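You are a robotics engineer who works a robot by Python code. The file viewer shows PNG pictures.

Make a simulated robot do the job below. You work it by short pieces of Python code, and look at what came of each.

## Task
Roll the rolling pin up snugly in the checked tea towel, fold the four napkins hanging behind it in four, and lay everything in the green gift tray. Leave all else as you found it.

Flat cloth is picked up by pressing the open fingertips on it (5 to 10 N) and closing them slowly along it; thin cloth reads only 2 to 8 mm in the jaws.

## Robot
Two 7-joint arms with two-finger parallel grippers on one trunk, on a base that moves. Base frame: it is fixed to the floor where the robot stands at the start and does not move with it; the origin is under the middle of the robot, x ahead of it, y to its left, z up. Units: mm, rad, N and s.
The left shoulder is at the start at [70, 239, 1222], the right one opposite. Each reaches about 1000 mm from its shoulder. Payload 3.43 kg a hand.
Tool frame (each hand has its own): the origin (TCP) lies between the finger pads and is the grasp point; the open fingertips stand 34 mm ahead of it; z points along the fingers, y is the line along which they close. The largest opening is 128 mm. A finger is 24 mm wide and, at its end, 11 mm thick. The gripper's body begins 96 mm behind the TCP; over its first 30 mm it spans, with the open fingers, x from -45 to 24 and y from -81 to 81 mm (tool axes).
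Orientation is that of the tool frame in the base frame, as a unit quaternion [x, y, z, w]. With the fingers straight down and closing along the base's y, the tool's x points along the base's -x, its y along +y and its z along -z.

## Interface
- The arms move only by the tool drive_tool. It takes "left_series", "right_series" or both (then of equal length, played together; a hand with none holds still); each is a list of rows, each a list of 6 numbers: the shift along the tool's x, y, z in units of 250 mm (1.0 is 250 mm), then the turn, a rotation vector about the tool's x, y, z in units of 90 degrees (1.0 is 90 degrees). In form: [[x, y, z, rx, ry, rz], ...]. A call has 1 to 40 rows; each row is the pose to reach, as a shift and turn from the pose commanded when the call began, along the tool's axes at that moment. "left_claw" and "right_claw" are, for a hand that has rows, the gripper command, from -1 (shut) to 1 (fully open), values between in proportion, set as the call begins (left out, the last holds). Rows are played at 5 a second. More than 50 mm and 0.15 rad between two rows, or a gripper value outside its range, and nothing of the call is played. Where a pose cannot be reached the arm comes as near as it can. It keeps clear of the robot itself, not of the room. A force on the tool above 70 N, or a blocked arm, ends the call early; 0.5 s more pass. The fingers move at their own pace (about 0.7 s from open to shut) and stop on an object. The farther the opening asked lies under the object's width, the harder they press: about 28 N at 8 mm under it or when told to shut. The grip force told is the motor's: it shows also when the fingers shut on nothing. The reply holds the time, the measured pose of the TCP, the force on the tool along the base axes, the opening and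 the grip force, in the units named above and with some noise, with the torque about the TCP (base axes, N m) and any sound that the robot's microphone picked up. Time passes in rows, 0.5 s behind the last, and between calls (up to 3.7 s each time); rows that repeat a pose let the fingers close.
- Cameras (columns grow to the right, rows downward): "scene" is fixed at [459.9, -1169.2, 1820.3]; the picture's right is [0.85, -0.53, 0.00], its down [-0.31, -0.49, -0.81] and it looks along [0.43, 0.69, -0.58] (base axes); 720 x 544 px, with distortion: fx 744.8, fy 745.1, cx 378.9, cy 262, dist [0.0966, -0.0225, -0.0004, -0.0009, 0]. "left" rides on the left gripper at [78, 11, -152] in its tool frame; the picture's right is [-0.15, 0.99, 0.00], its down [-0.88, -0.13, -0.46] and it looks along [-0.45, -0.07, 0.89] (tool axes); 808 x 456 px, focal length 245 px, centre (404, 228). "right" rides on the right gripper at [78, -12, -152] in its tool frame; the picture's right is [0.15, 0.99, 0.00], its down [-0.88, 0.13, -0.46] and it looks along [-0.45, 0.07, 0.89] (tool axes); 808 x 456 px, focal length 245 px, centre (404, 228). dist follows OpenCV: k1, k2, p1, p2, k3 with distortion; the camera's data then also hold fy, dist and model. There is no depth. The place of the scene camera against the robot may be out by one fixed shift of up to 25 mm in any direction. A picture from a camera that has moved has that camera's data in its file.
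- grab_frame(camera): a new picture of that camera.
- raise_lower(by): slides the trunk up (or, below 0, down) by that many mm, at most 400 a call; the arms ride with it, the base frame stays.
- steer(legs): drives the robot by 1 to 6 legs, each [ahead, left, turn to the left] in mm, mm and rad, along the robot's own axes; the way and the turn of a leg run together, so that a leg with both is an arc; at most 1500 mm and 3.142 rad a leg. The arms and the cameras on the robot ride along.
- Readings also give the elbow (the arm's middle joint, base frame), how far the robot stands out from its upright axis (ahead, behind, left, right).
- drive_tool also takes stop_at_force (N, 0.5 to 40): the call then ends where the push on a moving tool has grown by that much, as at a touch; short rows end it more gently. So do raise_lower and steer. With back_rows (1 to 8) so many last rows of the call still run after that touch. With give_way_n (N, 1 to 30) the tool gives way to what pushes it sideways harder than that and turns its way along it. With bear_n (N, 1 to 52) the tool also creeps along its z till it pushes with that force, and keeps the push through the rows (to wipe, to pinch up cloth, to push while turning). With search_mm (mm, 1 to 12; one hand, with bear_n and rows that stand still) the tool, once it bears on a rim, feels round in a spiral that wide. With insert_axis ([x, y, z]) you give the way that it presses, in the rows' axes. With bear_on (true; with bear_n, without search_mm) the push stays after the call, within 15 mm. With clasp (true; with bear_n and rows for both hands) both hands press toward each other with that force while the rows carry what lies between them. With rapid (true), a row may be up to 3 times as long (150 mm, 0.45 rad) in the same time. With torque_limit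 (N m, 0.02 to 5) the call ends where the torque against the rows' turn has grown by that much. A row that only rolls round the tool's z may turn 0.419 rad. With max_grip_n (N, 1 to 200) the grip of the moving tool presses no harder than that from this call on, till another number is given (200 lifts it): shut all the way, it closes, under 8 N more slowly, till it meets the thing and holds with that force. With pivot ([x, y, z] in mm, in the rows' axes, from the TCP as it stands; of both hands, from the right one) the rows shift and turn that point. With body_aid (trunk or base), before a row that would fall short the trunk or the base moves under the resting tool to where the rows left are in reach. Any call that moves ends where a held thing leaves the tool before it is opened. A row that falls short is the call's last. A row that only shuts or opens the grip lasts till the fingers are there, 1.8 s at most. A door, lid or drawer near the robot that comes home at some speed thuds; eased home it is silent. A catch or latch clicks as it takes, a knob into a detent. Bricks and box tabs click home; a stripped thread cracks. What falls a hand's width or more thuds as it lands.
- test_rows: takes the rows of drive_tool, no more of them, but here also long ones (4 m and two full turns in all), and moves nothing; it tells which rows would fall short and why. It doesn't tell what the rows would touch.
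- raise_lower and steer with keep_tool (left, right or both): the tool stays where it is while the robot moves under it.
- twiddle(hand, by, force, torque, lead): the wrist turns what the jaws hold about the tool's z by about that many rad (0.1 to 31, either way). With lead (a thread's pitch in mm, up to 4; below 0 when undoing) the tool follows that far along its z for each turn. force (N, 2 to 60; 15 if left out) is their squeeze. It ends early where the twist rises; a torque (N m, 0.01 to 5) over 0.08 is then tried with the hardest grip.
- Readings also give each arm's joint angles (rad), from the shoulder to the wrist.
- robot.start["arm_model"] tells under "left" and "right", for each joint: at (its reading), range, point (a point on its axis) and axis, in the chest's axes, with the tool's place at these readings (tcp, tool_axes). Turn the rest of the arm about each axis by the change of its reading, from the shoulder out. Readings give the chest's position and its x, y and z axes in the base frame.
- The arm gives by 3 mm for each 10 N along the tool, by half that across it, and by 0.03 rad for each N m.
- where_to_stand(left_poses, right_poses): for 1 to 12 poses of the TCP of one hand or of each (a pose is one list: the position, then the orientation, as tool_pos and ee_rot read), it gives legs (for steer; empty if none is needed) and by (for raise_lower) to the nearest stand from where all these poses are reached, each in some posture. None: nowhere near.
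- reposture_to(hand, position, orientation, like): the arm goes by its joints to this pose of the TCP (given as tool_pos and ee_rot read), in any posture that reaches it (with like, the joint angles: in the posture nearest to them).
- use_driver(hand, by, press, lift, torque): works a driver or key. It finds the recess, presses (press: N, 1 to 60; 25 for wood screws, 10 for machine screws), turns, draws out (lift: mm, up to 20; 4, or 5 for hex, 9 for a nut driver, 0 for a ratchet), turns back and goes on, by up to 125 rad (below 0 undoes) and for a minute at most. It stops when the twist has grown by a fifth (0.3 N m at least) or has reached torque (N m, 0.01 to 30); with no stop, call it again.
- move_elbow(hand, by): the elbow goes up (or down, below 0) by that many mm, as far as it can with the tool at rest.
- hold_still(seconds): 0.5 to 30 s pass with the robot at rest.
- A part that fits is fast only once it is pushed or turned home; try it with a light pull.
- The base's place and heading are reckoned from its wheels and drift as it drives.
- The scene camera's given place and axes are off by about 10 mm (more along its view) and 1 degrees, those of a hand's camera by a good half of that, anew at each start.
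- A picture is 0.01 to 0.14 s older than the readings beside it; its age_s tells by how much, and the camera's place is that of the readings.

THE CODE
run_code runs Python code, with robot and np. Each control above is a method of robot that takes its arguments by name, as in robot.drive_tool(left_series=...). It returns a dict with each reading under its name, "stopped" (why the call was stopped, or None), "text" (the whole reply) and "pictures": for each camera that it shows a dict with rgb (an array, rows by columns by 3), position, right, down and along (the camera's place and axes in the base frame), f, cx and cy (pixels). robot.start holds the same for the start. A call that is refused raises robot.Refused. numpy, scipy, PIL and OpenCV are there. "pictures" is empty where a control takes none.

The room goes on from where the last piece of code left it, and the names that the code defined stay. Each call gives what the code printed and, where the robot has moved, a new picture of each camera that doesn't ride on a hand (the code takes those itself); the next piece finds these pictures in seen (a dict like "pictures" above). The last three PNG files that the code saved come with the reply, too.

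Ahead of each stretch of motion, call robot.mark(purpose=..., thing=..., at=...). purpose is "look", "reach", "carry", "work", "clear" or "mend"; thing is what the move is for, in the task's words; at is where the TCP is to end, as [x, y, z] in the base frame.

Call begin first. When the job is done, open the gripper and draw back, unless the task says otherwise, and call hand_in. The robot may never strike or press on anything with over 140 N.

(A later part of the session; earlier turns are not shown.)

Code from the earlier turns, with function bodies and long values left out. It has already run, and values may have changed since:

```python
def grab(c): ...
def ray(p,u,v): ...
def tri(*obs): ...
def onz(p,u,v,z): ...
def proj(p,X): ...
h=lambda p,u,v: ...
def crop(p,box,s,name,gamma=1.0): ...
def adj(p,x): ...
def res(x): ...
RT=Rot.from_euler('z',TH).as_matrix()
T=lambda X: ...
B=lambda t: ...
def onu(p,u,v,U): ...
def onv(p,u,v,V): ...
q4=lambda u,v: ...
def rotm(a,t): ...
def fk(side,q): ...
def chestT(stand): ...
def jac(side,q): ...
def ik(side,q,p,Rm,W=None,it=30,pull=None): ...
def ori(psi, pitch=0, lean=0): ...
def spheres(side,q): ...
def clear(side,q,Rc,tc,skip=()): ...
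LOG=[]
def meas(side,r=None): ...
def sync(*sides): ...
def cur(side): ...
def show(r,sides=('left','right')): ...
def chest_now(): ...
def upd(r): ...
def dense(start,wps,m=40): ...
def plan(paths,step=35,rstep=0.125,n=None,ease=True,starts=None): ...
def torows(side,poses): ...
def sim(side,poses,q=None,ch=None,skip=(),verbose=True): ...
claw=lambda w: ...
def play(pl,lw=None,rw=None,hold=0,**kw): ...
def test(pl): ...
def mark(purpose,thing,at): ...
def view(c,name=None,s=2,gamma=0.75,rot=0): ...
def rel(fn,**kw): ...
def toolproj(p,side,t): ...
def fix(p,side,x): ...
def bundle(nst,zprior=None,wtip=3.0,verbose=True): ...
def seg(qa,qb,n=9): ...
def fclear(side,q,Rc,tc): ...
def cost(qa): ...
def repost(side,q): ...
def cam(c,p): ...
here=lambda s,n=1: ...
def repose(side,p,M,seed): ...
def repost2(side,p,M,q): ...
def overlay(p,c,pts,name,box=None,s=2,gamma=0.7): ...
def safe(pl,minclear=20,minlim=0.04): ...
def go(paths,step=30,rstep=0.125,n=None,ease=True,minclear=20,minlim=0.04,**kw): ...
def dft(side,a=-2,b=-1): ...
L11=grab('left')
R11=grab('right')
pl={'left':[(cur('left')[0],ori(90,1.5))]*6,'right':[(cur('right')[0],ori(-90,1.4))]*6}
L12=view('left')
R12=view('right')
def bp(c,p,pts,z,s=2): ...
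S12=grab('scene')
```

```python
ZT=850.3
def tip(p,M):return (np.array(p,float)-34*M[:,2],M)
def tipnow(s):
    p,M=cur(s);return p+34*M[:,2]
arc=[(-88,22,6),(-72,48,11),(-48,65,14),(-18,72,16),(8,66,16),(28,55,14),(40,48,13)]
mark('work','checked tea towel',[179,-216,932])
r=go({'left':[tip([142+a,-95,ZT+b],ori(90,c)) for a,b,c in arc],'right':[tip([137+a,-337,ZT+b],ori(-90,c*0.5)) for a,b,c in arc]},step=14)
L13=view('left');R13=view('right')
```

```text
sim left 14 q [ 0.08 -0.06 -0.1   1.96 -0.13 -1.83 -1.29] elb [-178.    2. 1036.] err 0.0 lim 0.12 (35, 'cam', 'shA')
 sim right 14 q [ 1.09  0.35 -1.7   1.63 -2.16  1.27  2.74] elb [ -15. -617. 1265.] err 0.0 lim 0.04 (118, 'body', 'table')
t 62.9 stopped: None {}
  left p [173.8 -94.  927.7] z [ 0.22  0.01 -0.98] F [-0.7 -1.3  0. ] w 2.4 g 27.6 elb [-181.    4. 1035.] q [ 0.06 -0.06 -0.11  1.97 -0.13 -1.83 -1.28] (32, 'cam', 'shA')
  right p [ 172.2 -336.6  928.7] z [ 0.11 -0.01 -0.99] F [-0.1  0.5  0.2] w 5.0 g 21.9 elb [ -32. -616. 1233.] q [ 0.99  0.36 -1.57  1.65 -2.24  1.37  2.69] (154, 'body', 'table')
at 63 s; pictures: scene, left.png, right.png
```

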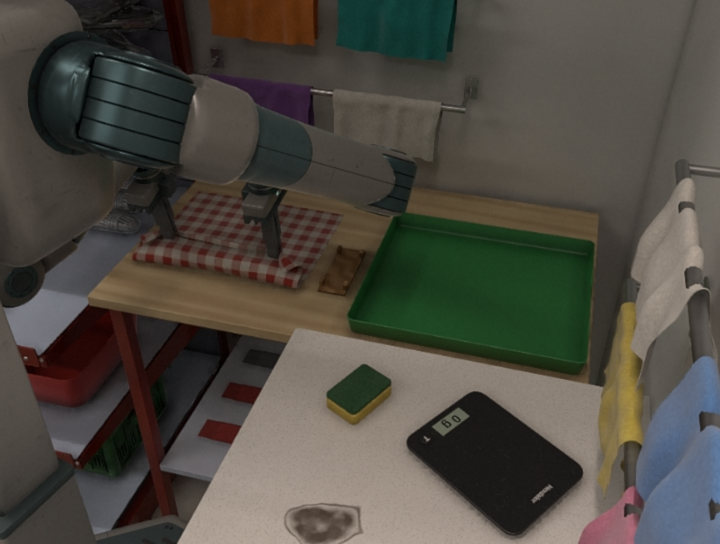

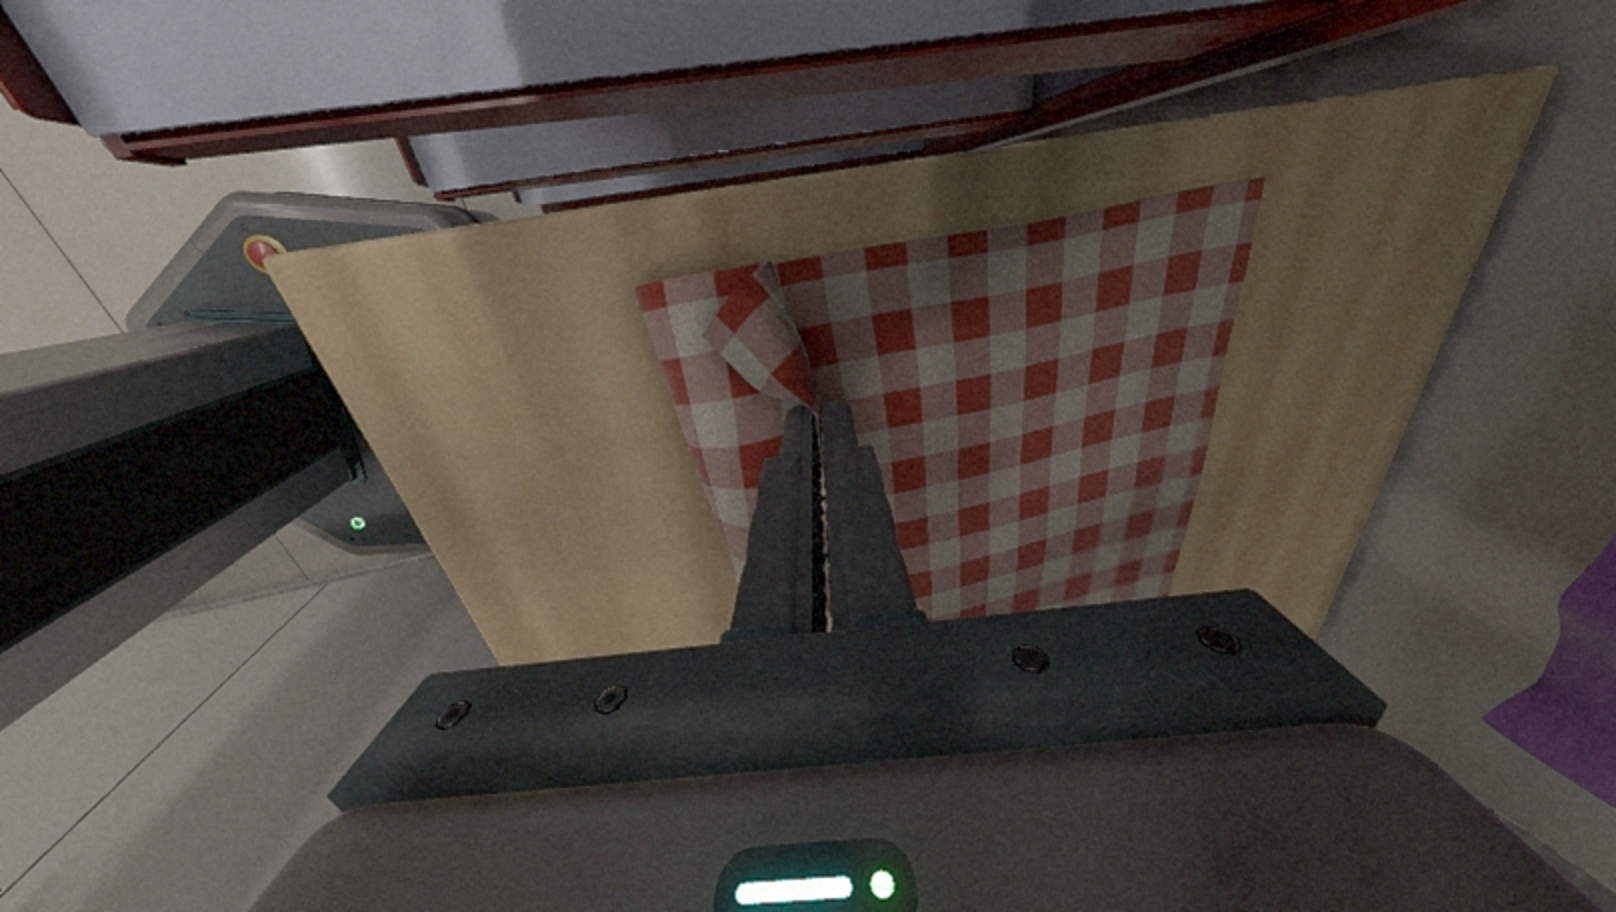

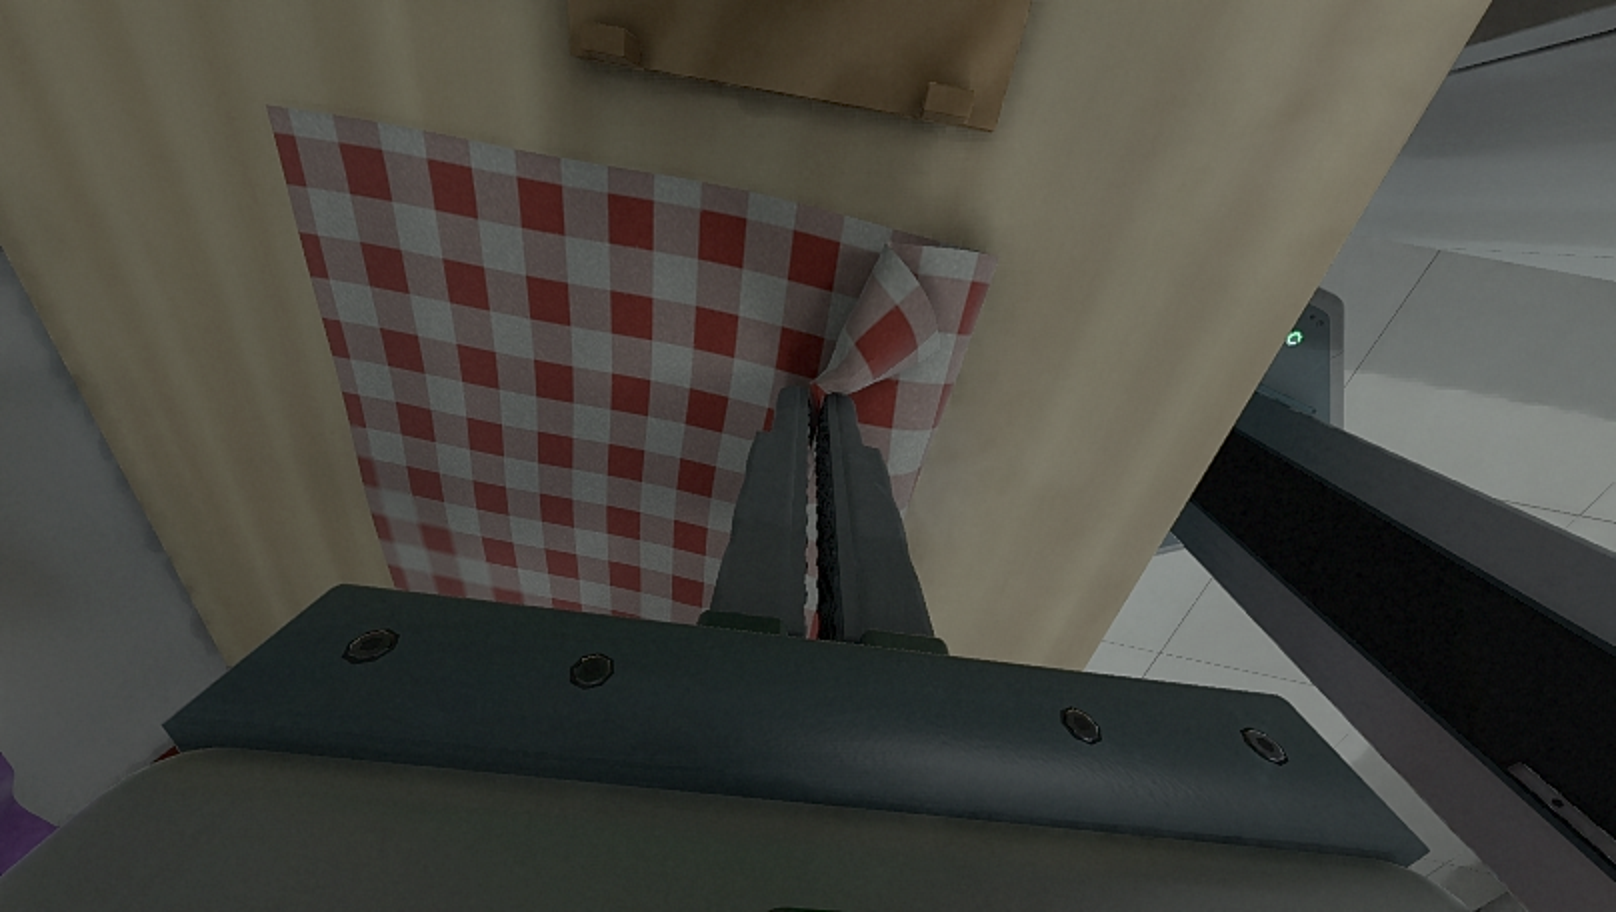

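```python
def sview(box,s=5,name='scene.png',n=4,gamma=0.7):
    ps=[grab('scene') for i in range(n)];p=dict(ps[0]);p['rgb']=np.mean([q['rgb'] for q in ps],axis=0)
    crop(p,box,s,name,gamma);return p
S13=sview((100,170,360,320),6)
print(bp('left',L13,[(636,288),(690,430),(738,590)],873),bp('right',R13,[(997,260),(940,420),(905,520)],873))
```

```text
[[ 122.4  -29.4  873. ]
 [ 127.9  -89.6  873. ]
 [ 130.  -180.4  873. ]] [[ 121.2 -402.4  873. ]
 [ 124.  -337.7  873. ]
 [ 126.  -285.5  873. ]]
at 63 s; pictures: scene.png
```

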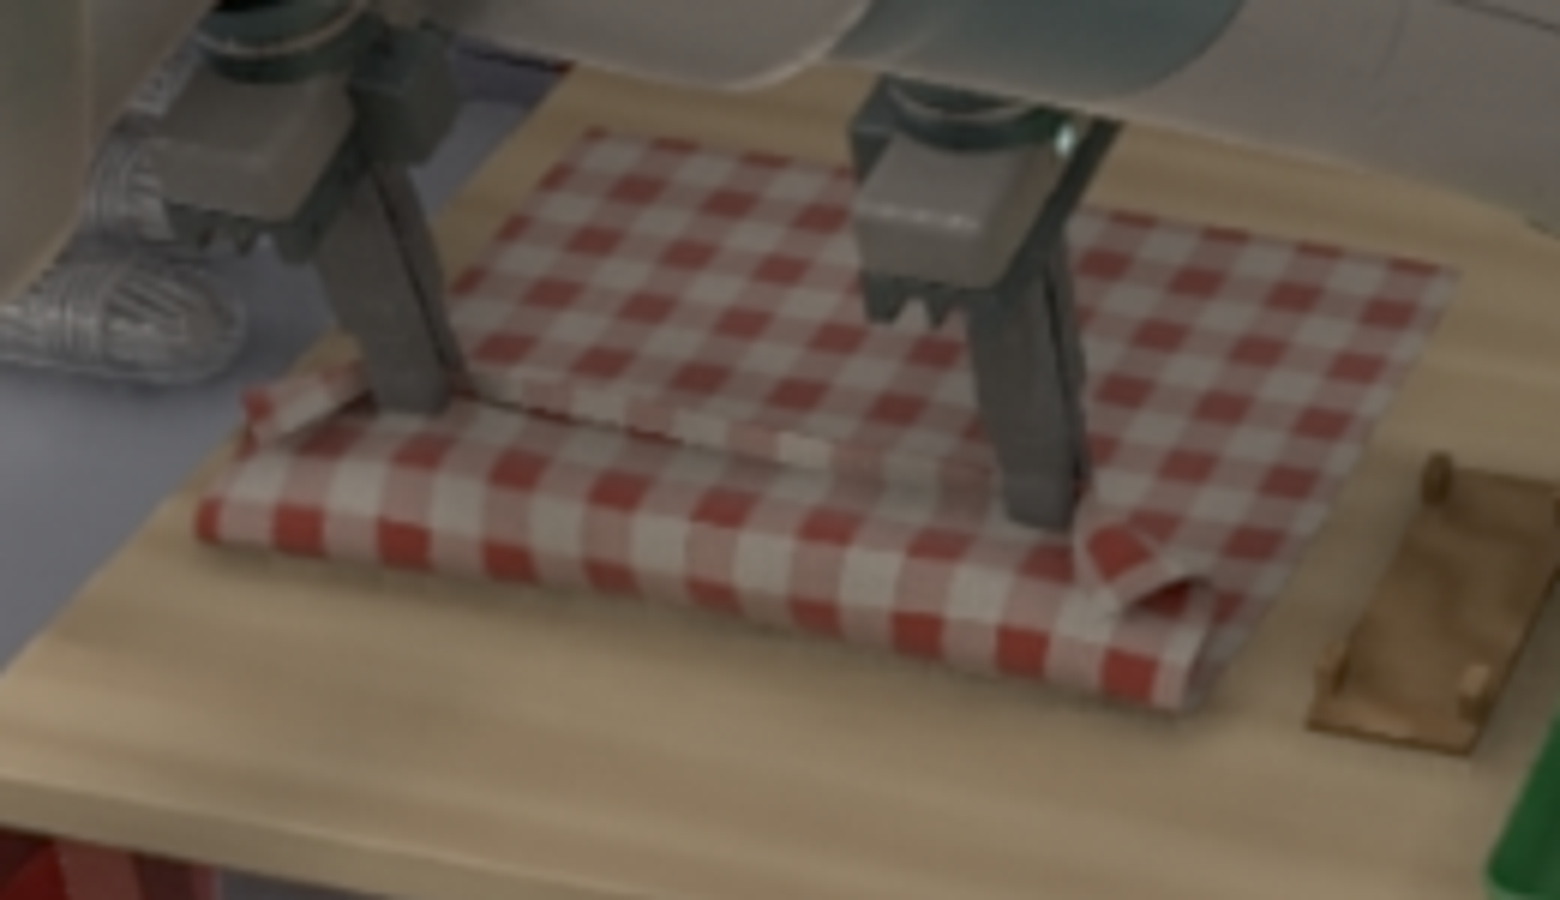

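```python
r=go({'left':[tip([186,-95,ZT+41],ori(90,11))],'right':[tip([183,-337,ZT+41],ori(-90,3))]},step=5)
mark('clear','checked tea towel',[225,-216,935])
pl=plan({'left':[tip([192,-95,ZT+40],ori(90,11)),tip([232,-95,ZT+32],ori(90,10)),tip([240,-95,ZT+60],ori(90,15))],'right':[tip([189,-337,ZT+40],ori(-90,3)),tip([229,-337,ZT+32],ori(-90,3)),tip([237,-337,ZT+60],ori(-90,8))]},step=12)
for s in pl:pl[s]=[cur(s)]*1+pl[s]
assert safe(pl)
r=play(pl,lw=26,rw=26)
L14=view('left');R14=view('right');S14=sview((100,170,360,320),6)
```

```text
sim left 4 q [ 0.1  -0.06 -0.09  1.92 -0.12 -1.84 -1.29] elb [-167.    1. 1037.] err 0.0 lim 0.16 (35, 'cam', 'shA')
 sim right 4 q [ 1.    0.33 -1.55  1.55 -2.16  1.37  2.61] elb [ -24. -604. 1236.] err 0.0 lim 0.34 (151, 'body', 'table')
t 65.2 stopped: None {}
  left p [179.1 -93.7 920.6] z [ 0.18  0.01 -0.98] F [-1.3 -2.5  0.5] w 2.4 g 28.0 elb [-170.    2. 1036.] q [ 0.09 -0.06 -0.1   1.93 -0.12 -1.84 -1.29] (33, 'cam', 'shA')
  right p [ 180.1 -337.6  921.5] z [ 0.05 -0.01 -1.  ] F [-0.6  1.4  1. ] w 5.0 g 21.6 elb [ -24. -605. 1234.] q [ 1.    0.33 -1.56  1.56 -2.17  1.38  2.62] (150, 'body', 'table')
 sim left 9 q [ 0.19 -0.05 -0.08  1.86 -0.11 -1.8  -1.3 ] elb [-129.   -0. 1045.] err 0.0 lim 0.16 (28, 'fore', 'shA')
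 sim right 9 q [ 1.04  0.3  -1.53  1.47 -2.18  1.33  2.57] elb [  -9. -593. 1249.] err 0.0 lim 0.39 (142, 'body', 'table')
t 67.7 stopped: None {}
  left p [231.3 -93.4 937.9] z [ 0.25  0.01 -0.97] F [-0.8 -0.  -0.7] w 26.4 g 0.0 elb [-132.   -1. 1044.] q [ 0.18 -0.04 -0.08  1.86 -0.12 -1.8  -1.3 ] (30, 'fore', 'shA')
  right p [ 231.4 -337.4  940.3] z [ 0.13 -0.   -0.99] F [-0.3 -0.5  0.5] w 26.2 g 0.0 elb [  -8. -595. 1249.] q [ 1.04  0.3  -1.54  1.48 -2.18  1.33  2.58] (164, 'body', 'table')
at 68 s; pictures: scene, left.png, right.png, scene.png
```

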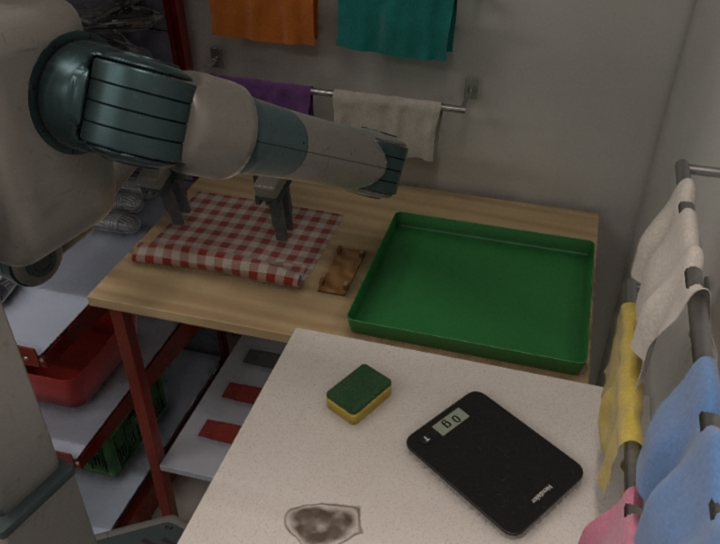

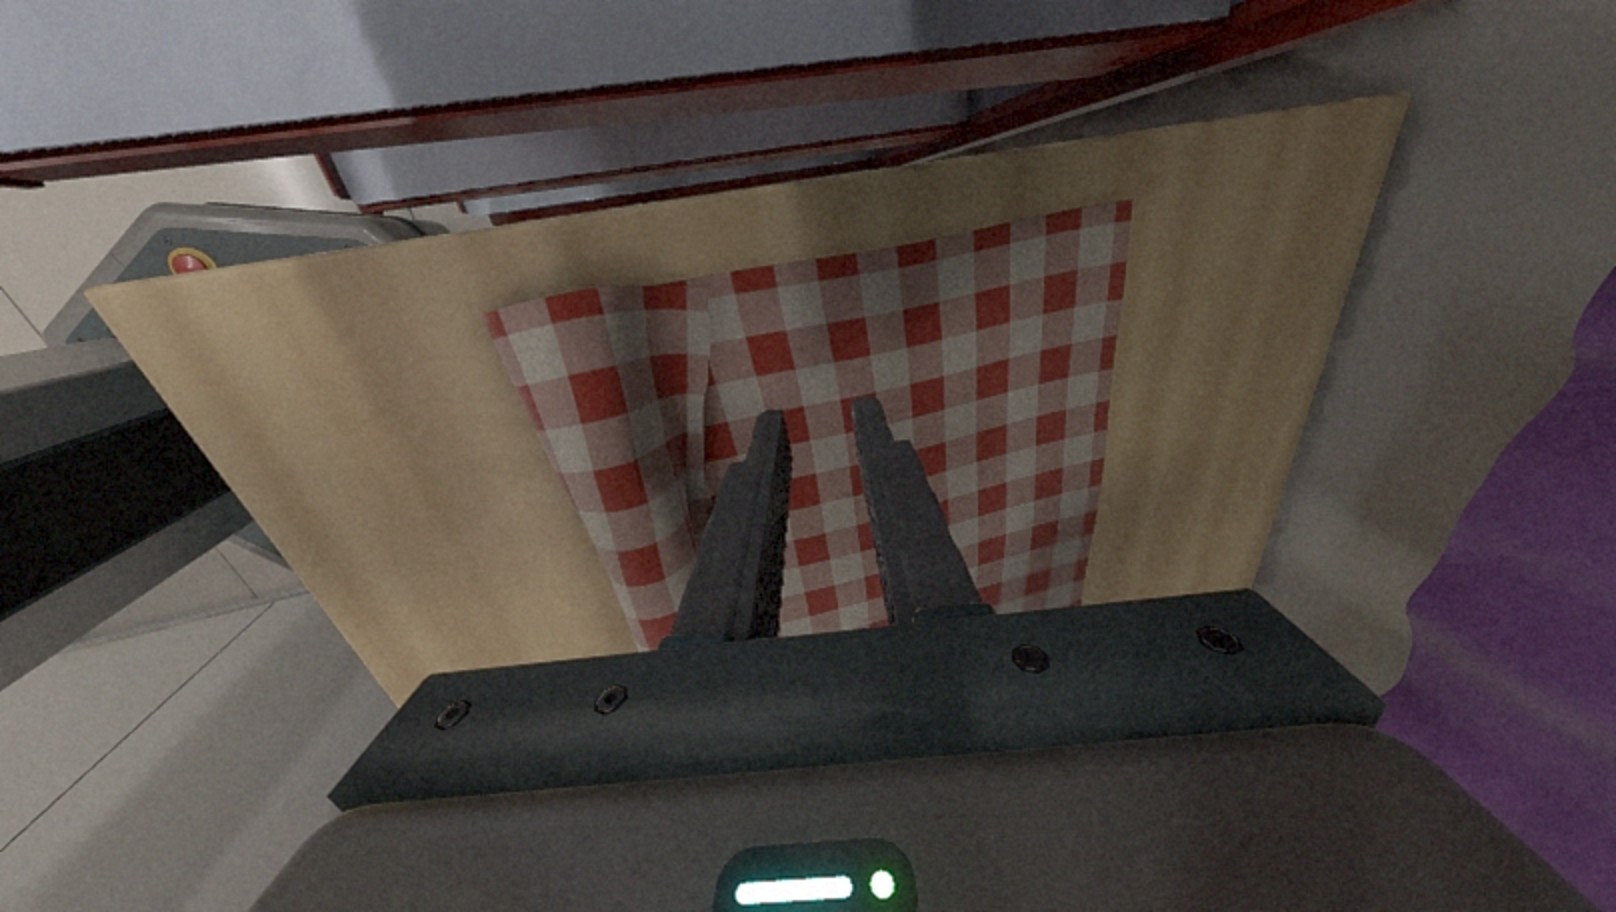

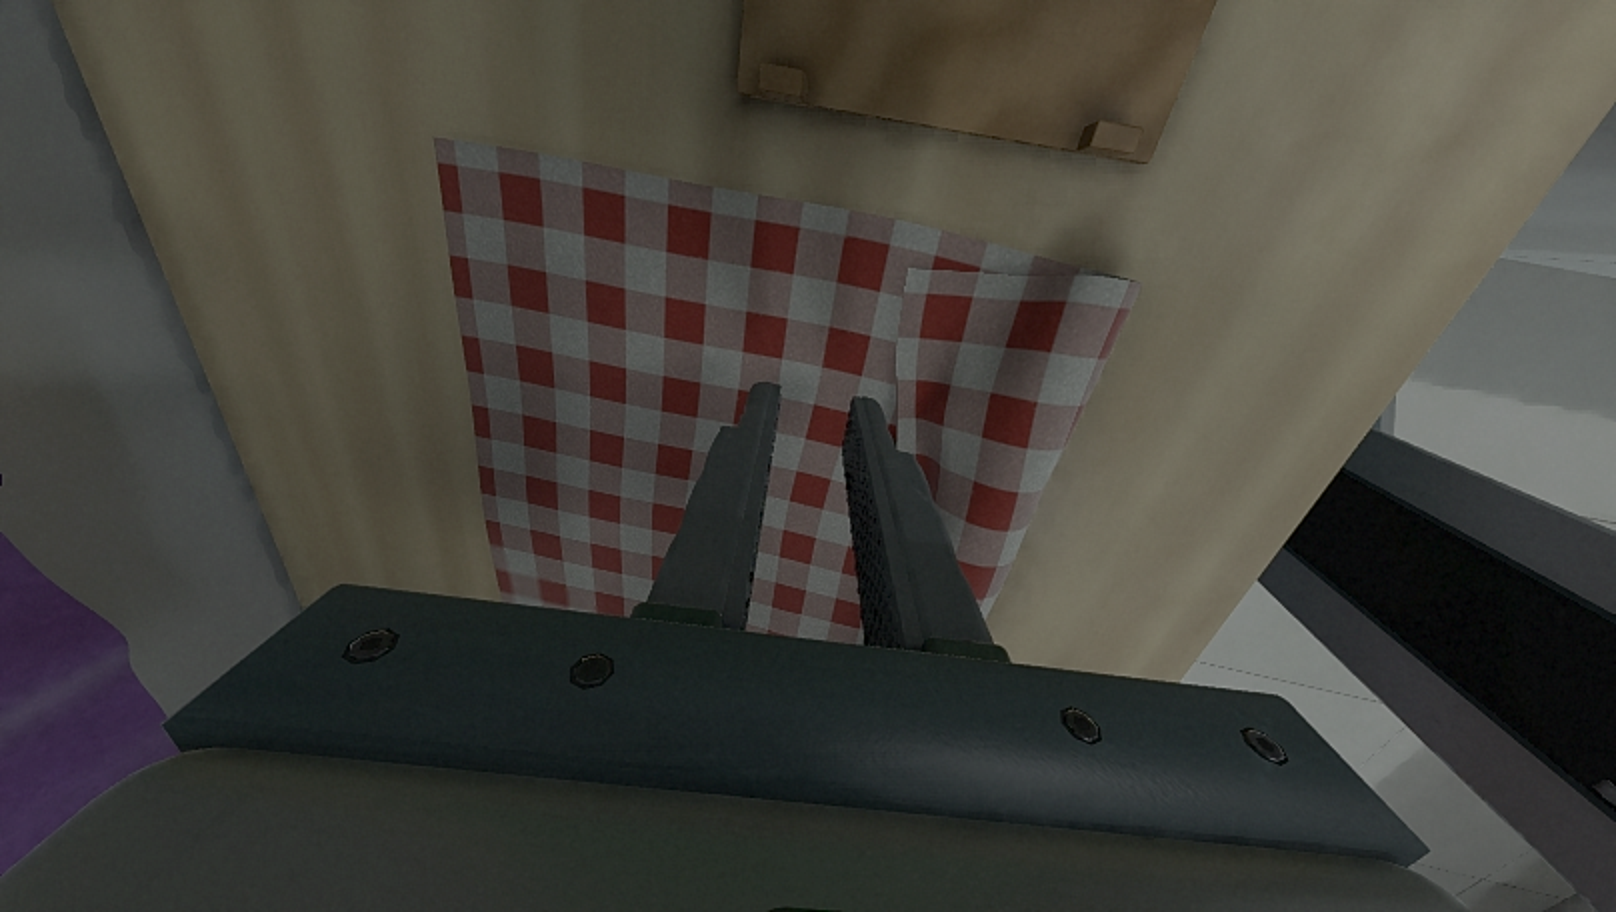

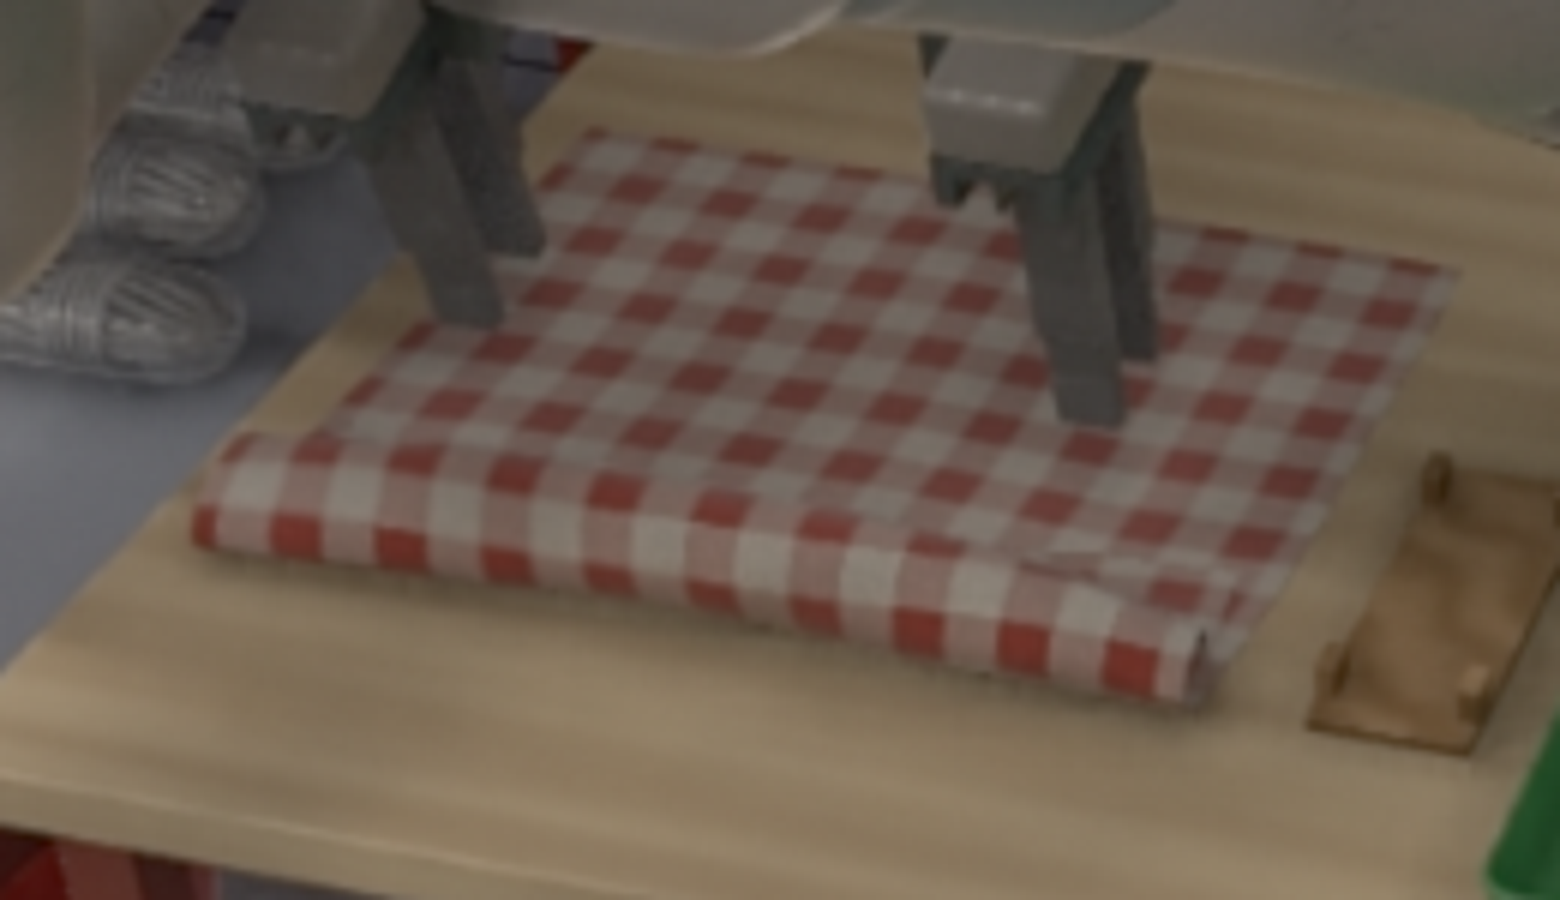

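```python
print('edge',bp('left',L14,[(707,280),(708,400)],854),bp('right',R14,[(908,268),(897,420)],854))
print('rear',bp('left',L14,[(487,313),(560,475),(635,645)],873),bp('right',R14,[(1140,283),(1070,440),(992,608)],873))
mark('reach','rolling pin',[150,-216,905])
WAIT=([-25,-65,945],ori(90,14))
r=go({'left':[([160,-90,962],ori(90,19)),([60,-80,962],ori(90,18)),WAIT],
      'right':[([215,-325,958],ori(-90,10)),([180,-280,958],ori(-90,12)),([137,-216,948],ori(-90,15))]},step=30,rw=70)
L15=view('left');R15=view('right')
```

```text
edge [[209.5 -32.4 854. ]
 [197.3 -86.  854. ]] [[ 210.5 -392.8  854. ]
 [ 198.6 -323.4  854. ]]
rear [[ 125.7  -28.8  873. ]
 [ 127.4  -99.3  873. ]
 [ 129.2 -203.5  873. ]] [[ 125.4 -403.7  873. ]
 [ 125.5 -337.3  873. ]
 [ 127.1 -237.2  873. ]]
 sim left 10 q [-0.41 -0.05 -0.23  2.42 -0.24 -1.8  -1.24] elb [-377.   50. 1055.] err 0.0 lim 0.09 (17, 'cam', 'shA')
 sim right 10 q [ 0.95  0.18 -1.63  1.75 -2.46  1.48  2.97] elb [ -12. -541. 1210.] err 0.0 lim 0.03 (159, 'body', 'table')
Traceback (most recent call last):
  File "code38", line 6, in <module>
    r=go({'left':[([160,-90,962],ori(90,19)),([60,-80,962],ori(90,18)),WAIT],
  File "code31", line 16, in go
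    if not safe(pl,minclear,minlim):raise Exception('not safe, nothing moved')
                                    ^^^^^^^^^^^^^^^^^^^^^^^^^^^^^^^^^^^^^^^^^^
Exception: not safe, nothing moved
at 68 s; pictures: scene
```

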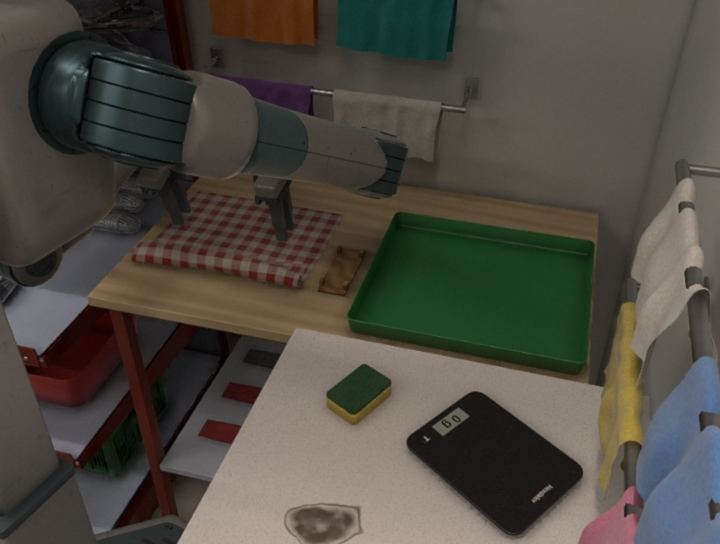

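```python
WAIT=([-25,-80,945],ori(90,14))
paths={'left':[([160,-97,960],ori(90,19)),([60,-95,958],ori(90,18)),WAIT],
      'right':[([215,-325,958],ori(-90,10)),([180,-280,958],ori(-90,12)),([137,-216,948],ori(-90,15))]}
pl=plan(paths);print(safe(pl))
q=sim('right',pl['right']);st=pl['right'][-1]
def about(c,pit,e=6,psi=-90):
    M=ori(psi,pit);return (np.array(c,float)-(34-e)*M[:,2],M)
for n,w in [('grasp',[about([150,-216,872.5],15)]),('drag',[about([66,-216,875],15)]),('tuck',[about([85,-216,875],-32)]),('out',[about([85,-216,875],-32,-45)]),
    ('palm',[([95,-216,960],ori(-55,20)),([70,-216,925],ori(0,78))]),('end',[([390,-216,915],ori(0,78))]),('grasp2',[([340,-216,970],ori(-40,45)),about([345,-216,876],12)]),('tray',[([345,-300,980],ori(-90,12)),about([370,-765,880],15)])]:
    pp=plan({'right':w},starts={'right':st})['right'];print(n,end='');q=sim('right',pp,q);st=pp[-1]
```

```text
sim left 9 q [-0.4  -0.07 -0.27  2.41 -0.27 -1.8  -1.23] elb [-374.   40. 1054.] err 0.0 lim 0.11 (31, 'cam', 'shA')
 sim right 9 q [ 0.95  0.18 -1.63  1.75 -2.46  1.48  2.97] elb [ -12. -541. 1210.] err 0.0 lim 0.03 (159, 'body', 'table')
True
 sim right 9 q [ 0.95  0.18 -1.63  1.75 -2.46  1.48  2.97] elb [ -12. -541. 1210.] err 0 lim 0.03 (159, 'body', 'table')
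grasp sim right 2 q [ 0.9   0.16 -1.66  1.64 -2.51  1.38  2.94] elb [ -23. -531. 1192.] err 0 lim 0.05 (111, 'body', 'table')
drag sim right 4 q [ 0.76  0.22 -1.63  1.86 -2.66  1.55  3.  ] elb [ -71. -546. 1149.] err 0 lim 0.0 (111, 'body', 'table')
tuck sim right 8 q [ 0.88 -0.04 -1.42  1.02 -1.83  1.73  2.42] elb [  -6. -445. 1191.] err 0 lim 0.03 (83, 'body', 'table')
out sim right 2 q [ 0.94 -0.06 -1.39  1.01 -1.8   1.79  2.42] elb [  12. -443. 1215.] err 0 lim 0.22 (104, 'body', 'table')
palm sim right 21 q [ 1.08 -0.38 -2.57  1.75 -2.86  2.01  2.78] elb [  23. -324. 1252.] err 130 lim 0.0 (100, 'body', 'table')
end sim right 11 q [ 1.09 -0.34 -2.57  0.82 -2.86  1.08  2.64] elb [  26. -340. 1251.] err 126 lim 0.0 (33, 'body', 'table')
grasp2 sim right 17 q [ 1.22 -0.2  -2.07  0.73 -1.68  0.89  2.45] elb [  59. -396. 1304.] err 98 lim 0.0 (42, 'body', 'table')
tray sim right 18 q [ 1.11  0.26 -1.65  0.03 -1.2   0.92  1.  ] elb [   9. -582. 1269.] err 54 lim 0.0 (70, 'body', 'tray')
at 68 s; pictures: scene
```

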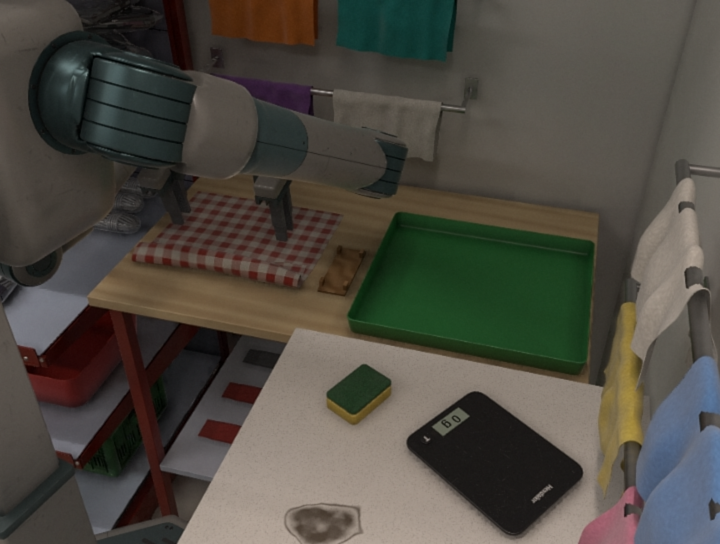

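```python
r=play(pl,rw=70)
L15=view('left');R15=view('right')
Rc,tc=chest_now()
def sols(side,p,M,n=40,seed=0):
    rng=np.random.default_rng(seed);out=[]
    for i in range(n):
        s=np.array([rng.uniform(0,1.3),rng.uniform(-0.2,0.7),rng.uniform(-1.8,0.3),1.3,rng.uniform(-2.5,2.5),rng.uniform(-1.5,1.5),rng.uniform(-2.8,2.8)])
        q,e,a=ik(side,s,Rc.T@(np.array(p,float)-tc),Rc.T@M,it=40)
        if e<1 and a<0.01:out.append(q)
    out.sort(key=lambda q:(np.sign(q[5]),np.sign(q[6]),q[2]));return out
for p in([70,-216,925],[390,-216,915]):
    print(p)
    for q in sols('right',p,ori(0,76),24):print('  ',q.round(2),(Rc@fk('right',q)[2][3]+tc).round(0))
```

```text
t 70.2 stopped: None {}
  left p [-24.8 -78.9 942.1] z [ 0.24  0.   -0.97] F [0. 0. 0.] w 26.4 g 0.1 elb [-377.   42. 1054.] q [-0.4  -0.07 -0.27  2.41 -0.27 -1.8  -1.23] (49, 'cam', 'shA')
  right p [ 136.2 -216.3  944.7] z [ 0.25 -0.01 -0.97] F [-0.1 -0.6  0.2] w 70.6 g 0.1 elb [ -22. -538. 1195.] q [ 0.91  0.18 -1.58  1.76 -2.49  1.52  2.94] (159, 'body', 'table')
[70, -216, 925]
   [ 0.95 -0.1  -2.57  1.73 -0.33 -1.95 -0.78] [  -8. -436. 1190.]
   [ 0.95 -0.1  -2.57  1.73 -0.33 -1.95 -0.78] [  -8. -436. 1190.]
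   [ 0.03  0.25 -1.24  1.73 -1.22 -1.02 -1.64] [-338. -498. 1037.]
   [-0.24  0.09 -0.85  1.73 -1.38 -0.65 -1.78] [-426. -416. 1038.]
   [-0.28  0.06 -0.79  1.73 -1.4  -0.58 -1.8 ] [-437. -399. 1041.]
   [-0.51 -0.29 -0.35  1.73 -1.8  -0.07 -1.75] [-478. -251. 1088.]
   [-0.52 -0.32 -0.33  1.73 -2.07 -0.03 -1.51] [-478. -241. 1093.]
   [-0.52 -0.32 -0.32  1.73 -2.15 -0.03 -1.43] [-477. -240. 1093.]
   [-0.52 -0.34 -0.31  1.73 -2.86 -0.02 -0.73] [-477. -234. 1096.]
   [-0.53 -0.36 -0.29  1.73  2.23 -0.03  0.44] [-476. -227. 1099.]
   [-0.53 -0.35 -0.29  1.73 -0.6   0.02 -3.  ] [-476. -229. 1098.]
   [-0.53 -0.35 -0.29  1.73 -0.6   0.02 -3.  ] [-476. -229. 1098.]
   [-0.53 -0.37 -0.27  1.73 -1.18  0.04 -2.44] [-475. -222. 1102.]
   [ 0.56  0.23 -1.96  1.73  2.27  1.58  1.83] [-149. -535. 1093.]
   [-0.34 -0.   -0.7   1.73  1.7   0.48  1.31] [-452. -371. 1047.]
   [-0.51 -0.31 -0.34  1.73  1.21  0.04  1.5 ] [-478. -244. 1091.]
   [-0.52 -0.32 -0.32  1.73  0.98  0.03  1.72] [-477. -239. 1094.]
   [-0.52 -0.34 -0.31  1.73  0.4   0.02  2.3 ] [-477. -235. 1096.]
   [-0.53 -0.34 -0.3   1.73 -0.29  0.02  2.97] [-477. -231. 1097.]
   [-0.53 -0.34 -0.3   1.73 -0.32  0.02  3.  ] [-477. -231. 1097.]
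[390, -216, 915]
   [ 1.07 -0.26 -2.57  0.81 -0.12 -1.04 -0.62] [  23. -372. 1239.]
   [ 1.07 -0.26 -2.57  0.81 -0.12 -1.04 -0.62] [  23. -372. 1239.]
   [ 0.59 -0.12 -1.17  0.81 -1.1  -0.66 -1.31] [ -86. -397. 1115.]
   [ 0.48 -0.18 -0.85  0.81 -1.34 -0.52 -1.4 ] [-113. -368. 1100.]
   [ 0.4  -0.28 -0.53  0.81 -1.64 -0.36 -1.44] [-132. -330. 1095.]
   [ 0.37 -0.33 -0.39  0.81 -1.81 -0.29 -1.4 ] [-138. -313. 1097.]
   [ 0.35 -0.38 -0.24  0.81 -2.05 -0.22 -1.31] [-142. -295. 1101.]
   [ 0.84 -0.1  -1.84  0.81  2.51  0.91  2.13] [ -24. -418. 1171.]
   [ 0.46 -0.2  -0.79  0.81  1.76  0.49  1.72] [-117. -362. 1098.]
   [ 0.39 -0.3  -0.46  0.81  1.43  0.33  1.71] [-135. -323. 1096.]
at 70 s; pictures: scene, left.png, right.png
```

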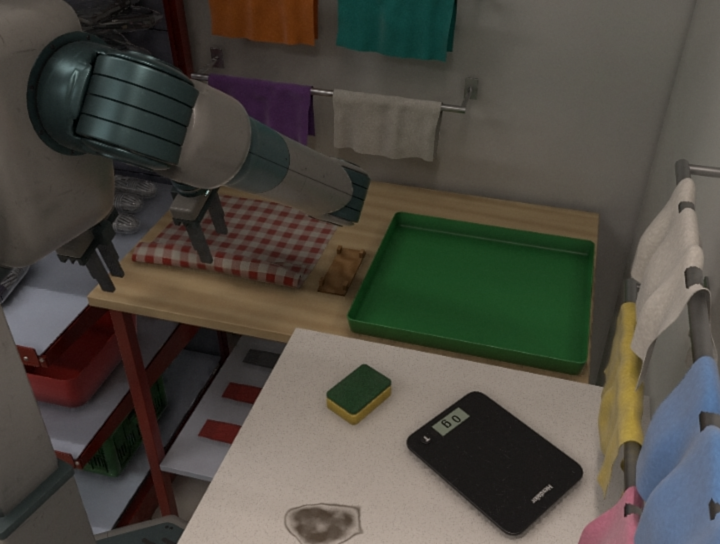

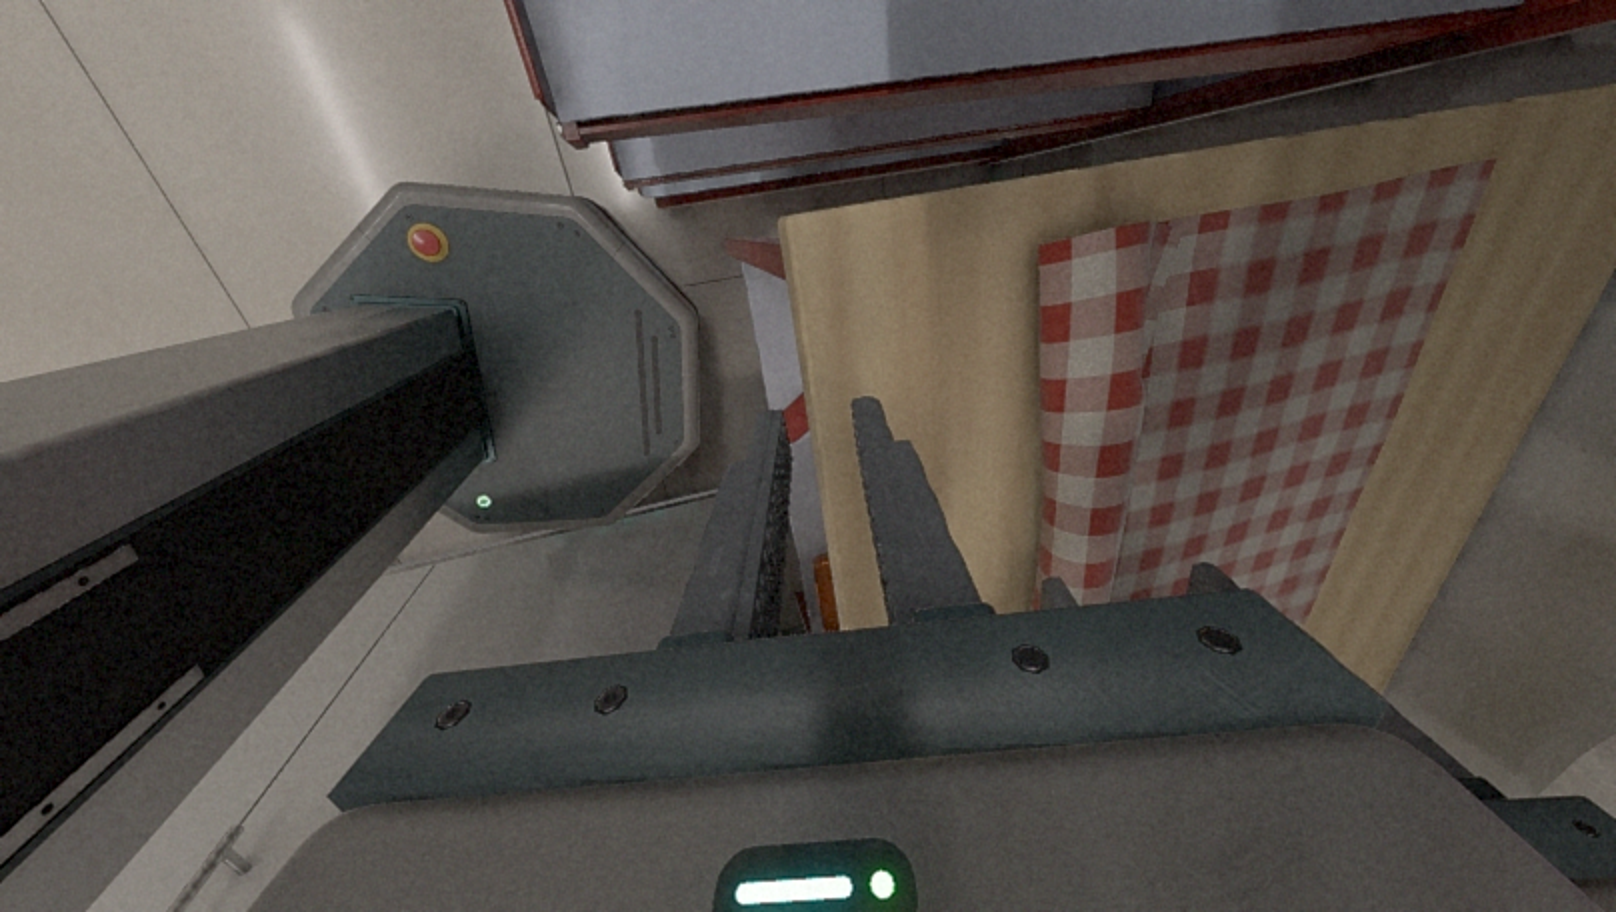

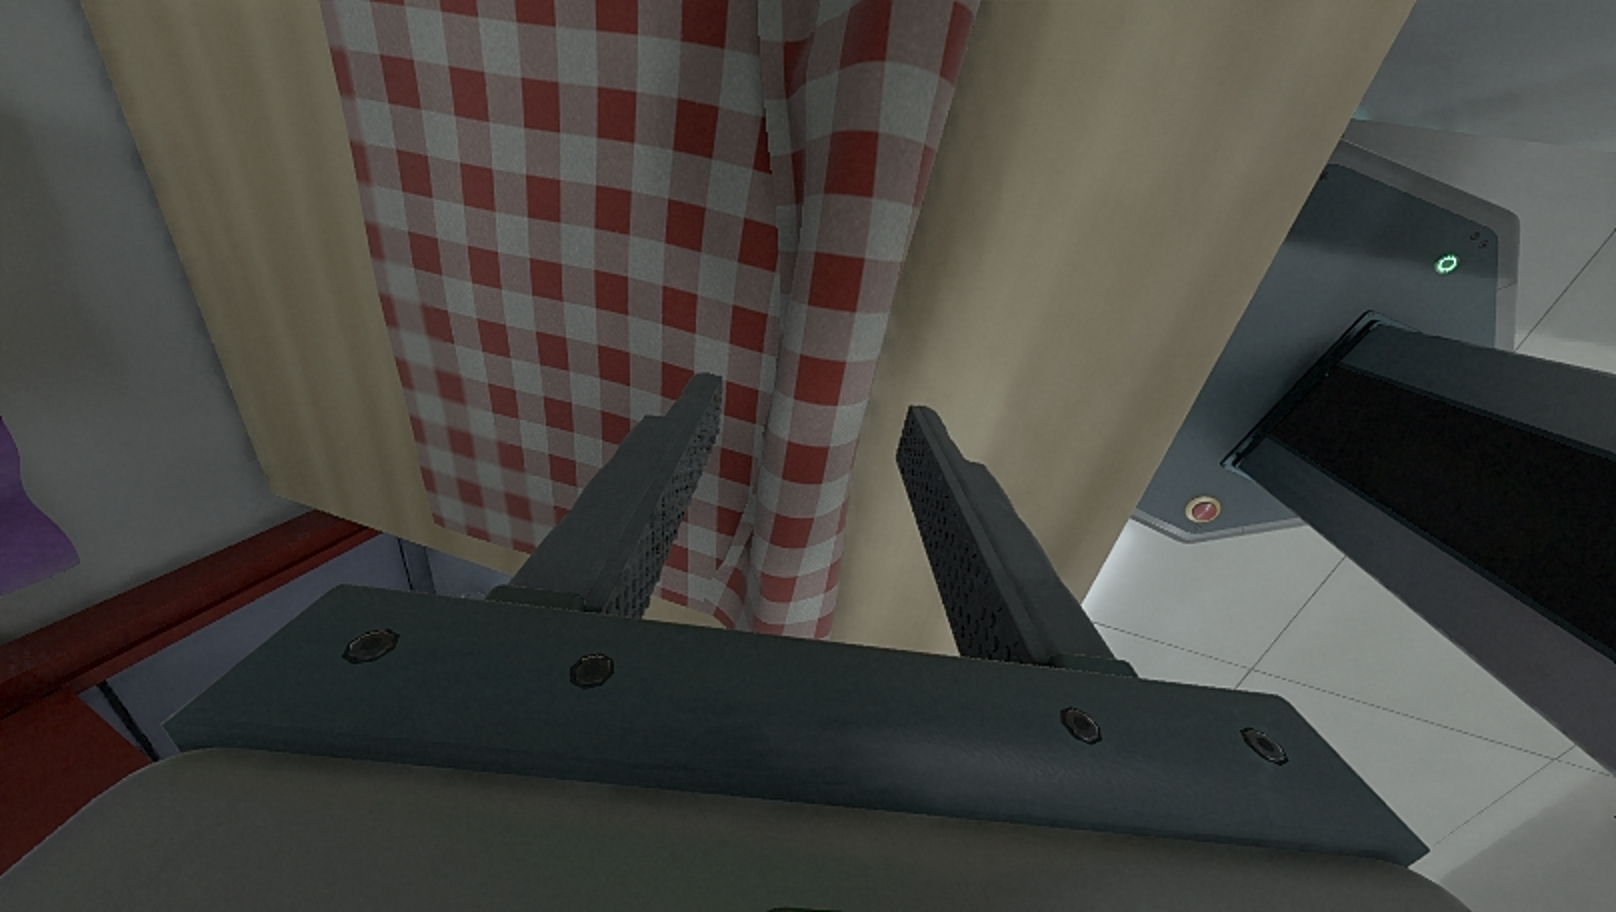

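```python
print('edge',bp('right',R15,[(757,10),(775,180),(777,300),(757,480),(737,540)],854))
print('rear',bp('right',R15,[(978,10),(917,210),(880,350),(848,500),(834,620)],873))
crop(R15,(340,60,480,300),5,'a.png',0.55)
```

```text
edge [[ 206.2 -352.7  854. ]
 [ 191.1 -296.3  854. ]
 [ 183.4 -246.6  854. ]
 [ 181.9 -146.7  854. ]
 [ 189.6 -101.6  854. ]]
rear [[ 122.  -353.7  873. ]
 [ 126.6 -293.8  873. ]
 [ 128.5 -238.5  873. ]
 [ 127.5 -161.4  873. ]
 [ 119.9  -81.9  873. ]]
at 70 s; pictures: a.png
```

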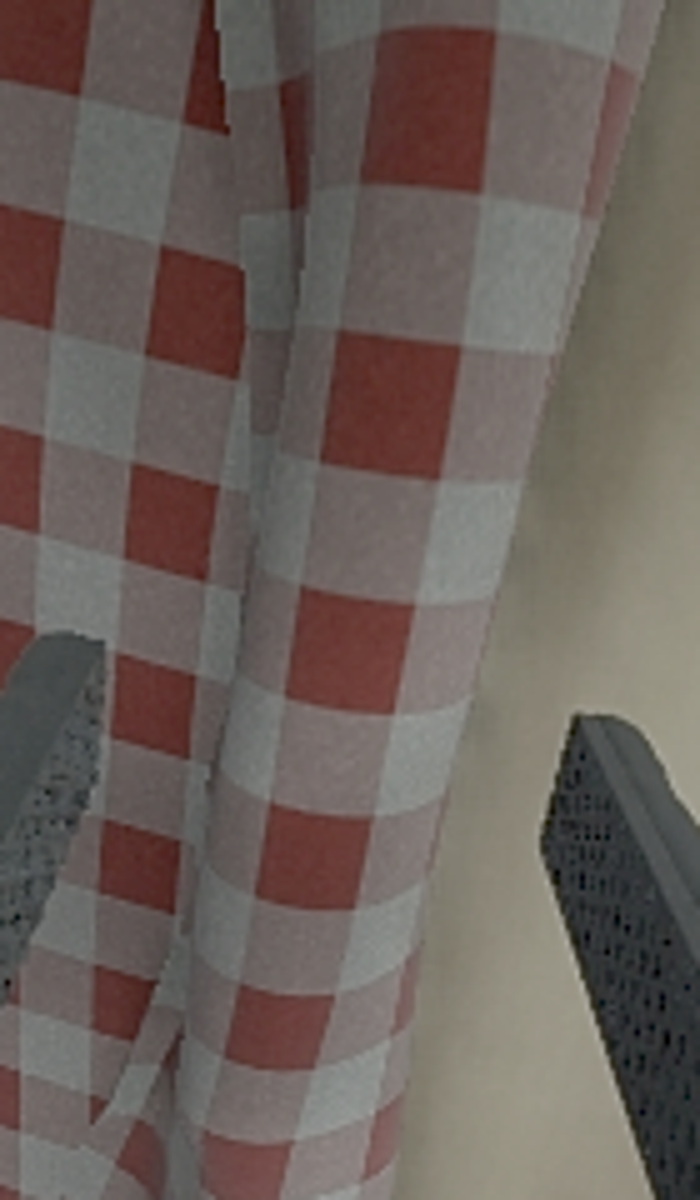

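```python
r=go({'right':[about([151.5,-216,872.5],15)]},step=15,rw=62)
mark('work','rolling pin',[100,-216,899])
r=play({'right':here('right',3)},rw=0,max_grip_n=18)
R16=view('right')
```

```text
sim right 5 q [ 0.86  0.16 -1.61  1.63 -2.53  1.41  2.89] elb [ -34. -529. 1181.] err 0.0 lim 0.08 (111, 'body', 'table')
t 71.7 stopped: None {}
  right p [ 143.6 -216.6  895.9] z [ 0.25 -0.01 -0.97] F [-0.4 -0.1  0.9] w 62.5 g 0.1 elb [ -35. -528. 1177.] q [ 0.85  0.16 -1.6   1.63 -2.54  1.42  2.89] (110, 'body', 'table')
t 73.2 stopped: None {}
  right p [ 142.9 -216.7  896.2] z [ 0.25 -0.01 -0.97] F [-0.2 -0.5  0.3] w 43.4 g 16.4 elb [ -36. -529. 1176.] q [ 0.85  0.16 -1.6   1.63 -2.54  1.42  2.89] (111, 'body', 'table')
at 73 s; pictures: scene, right.png
```

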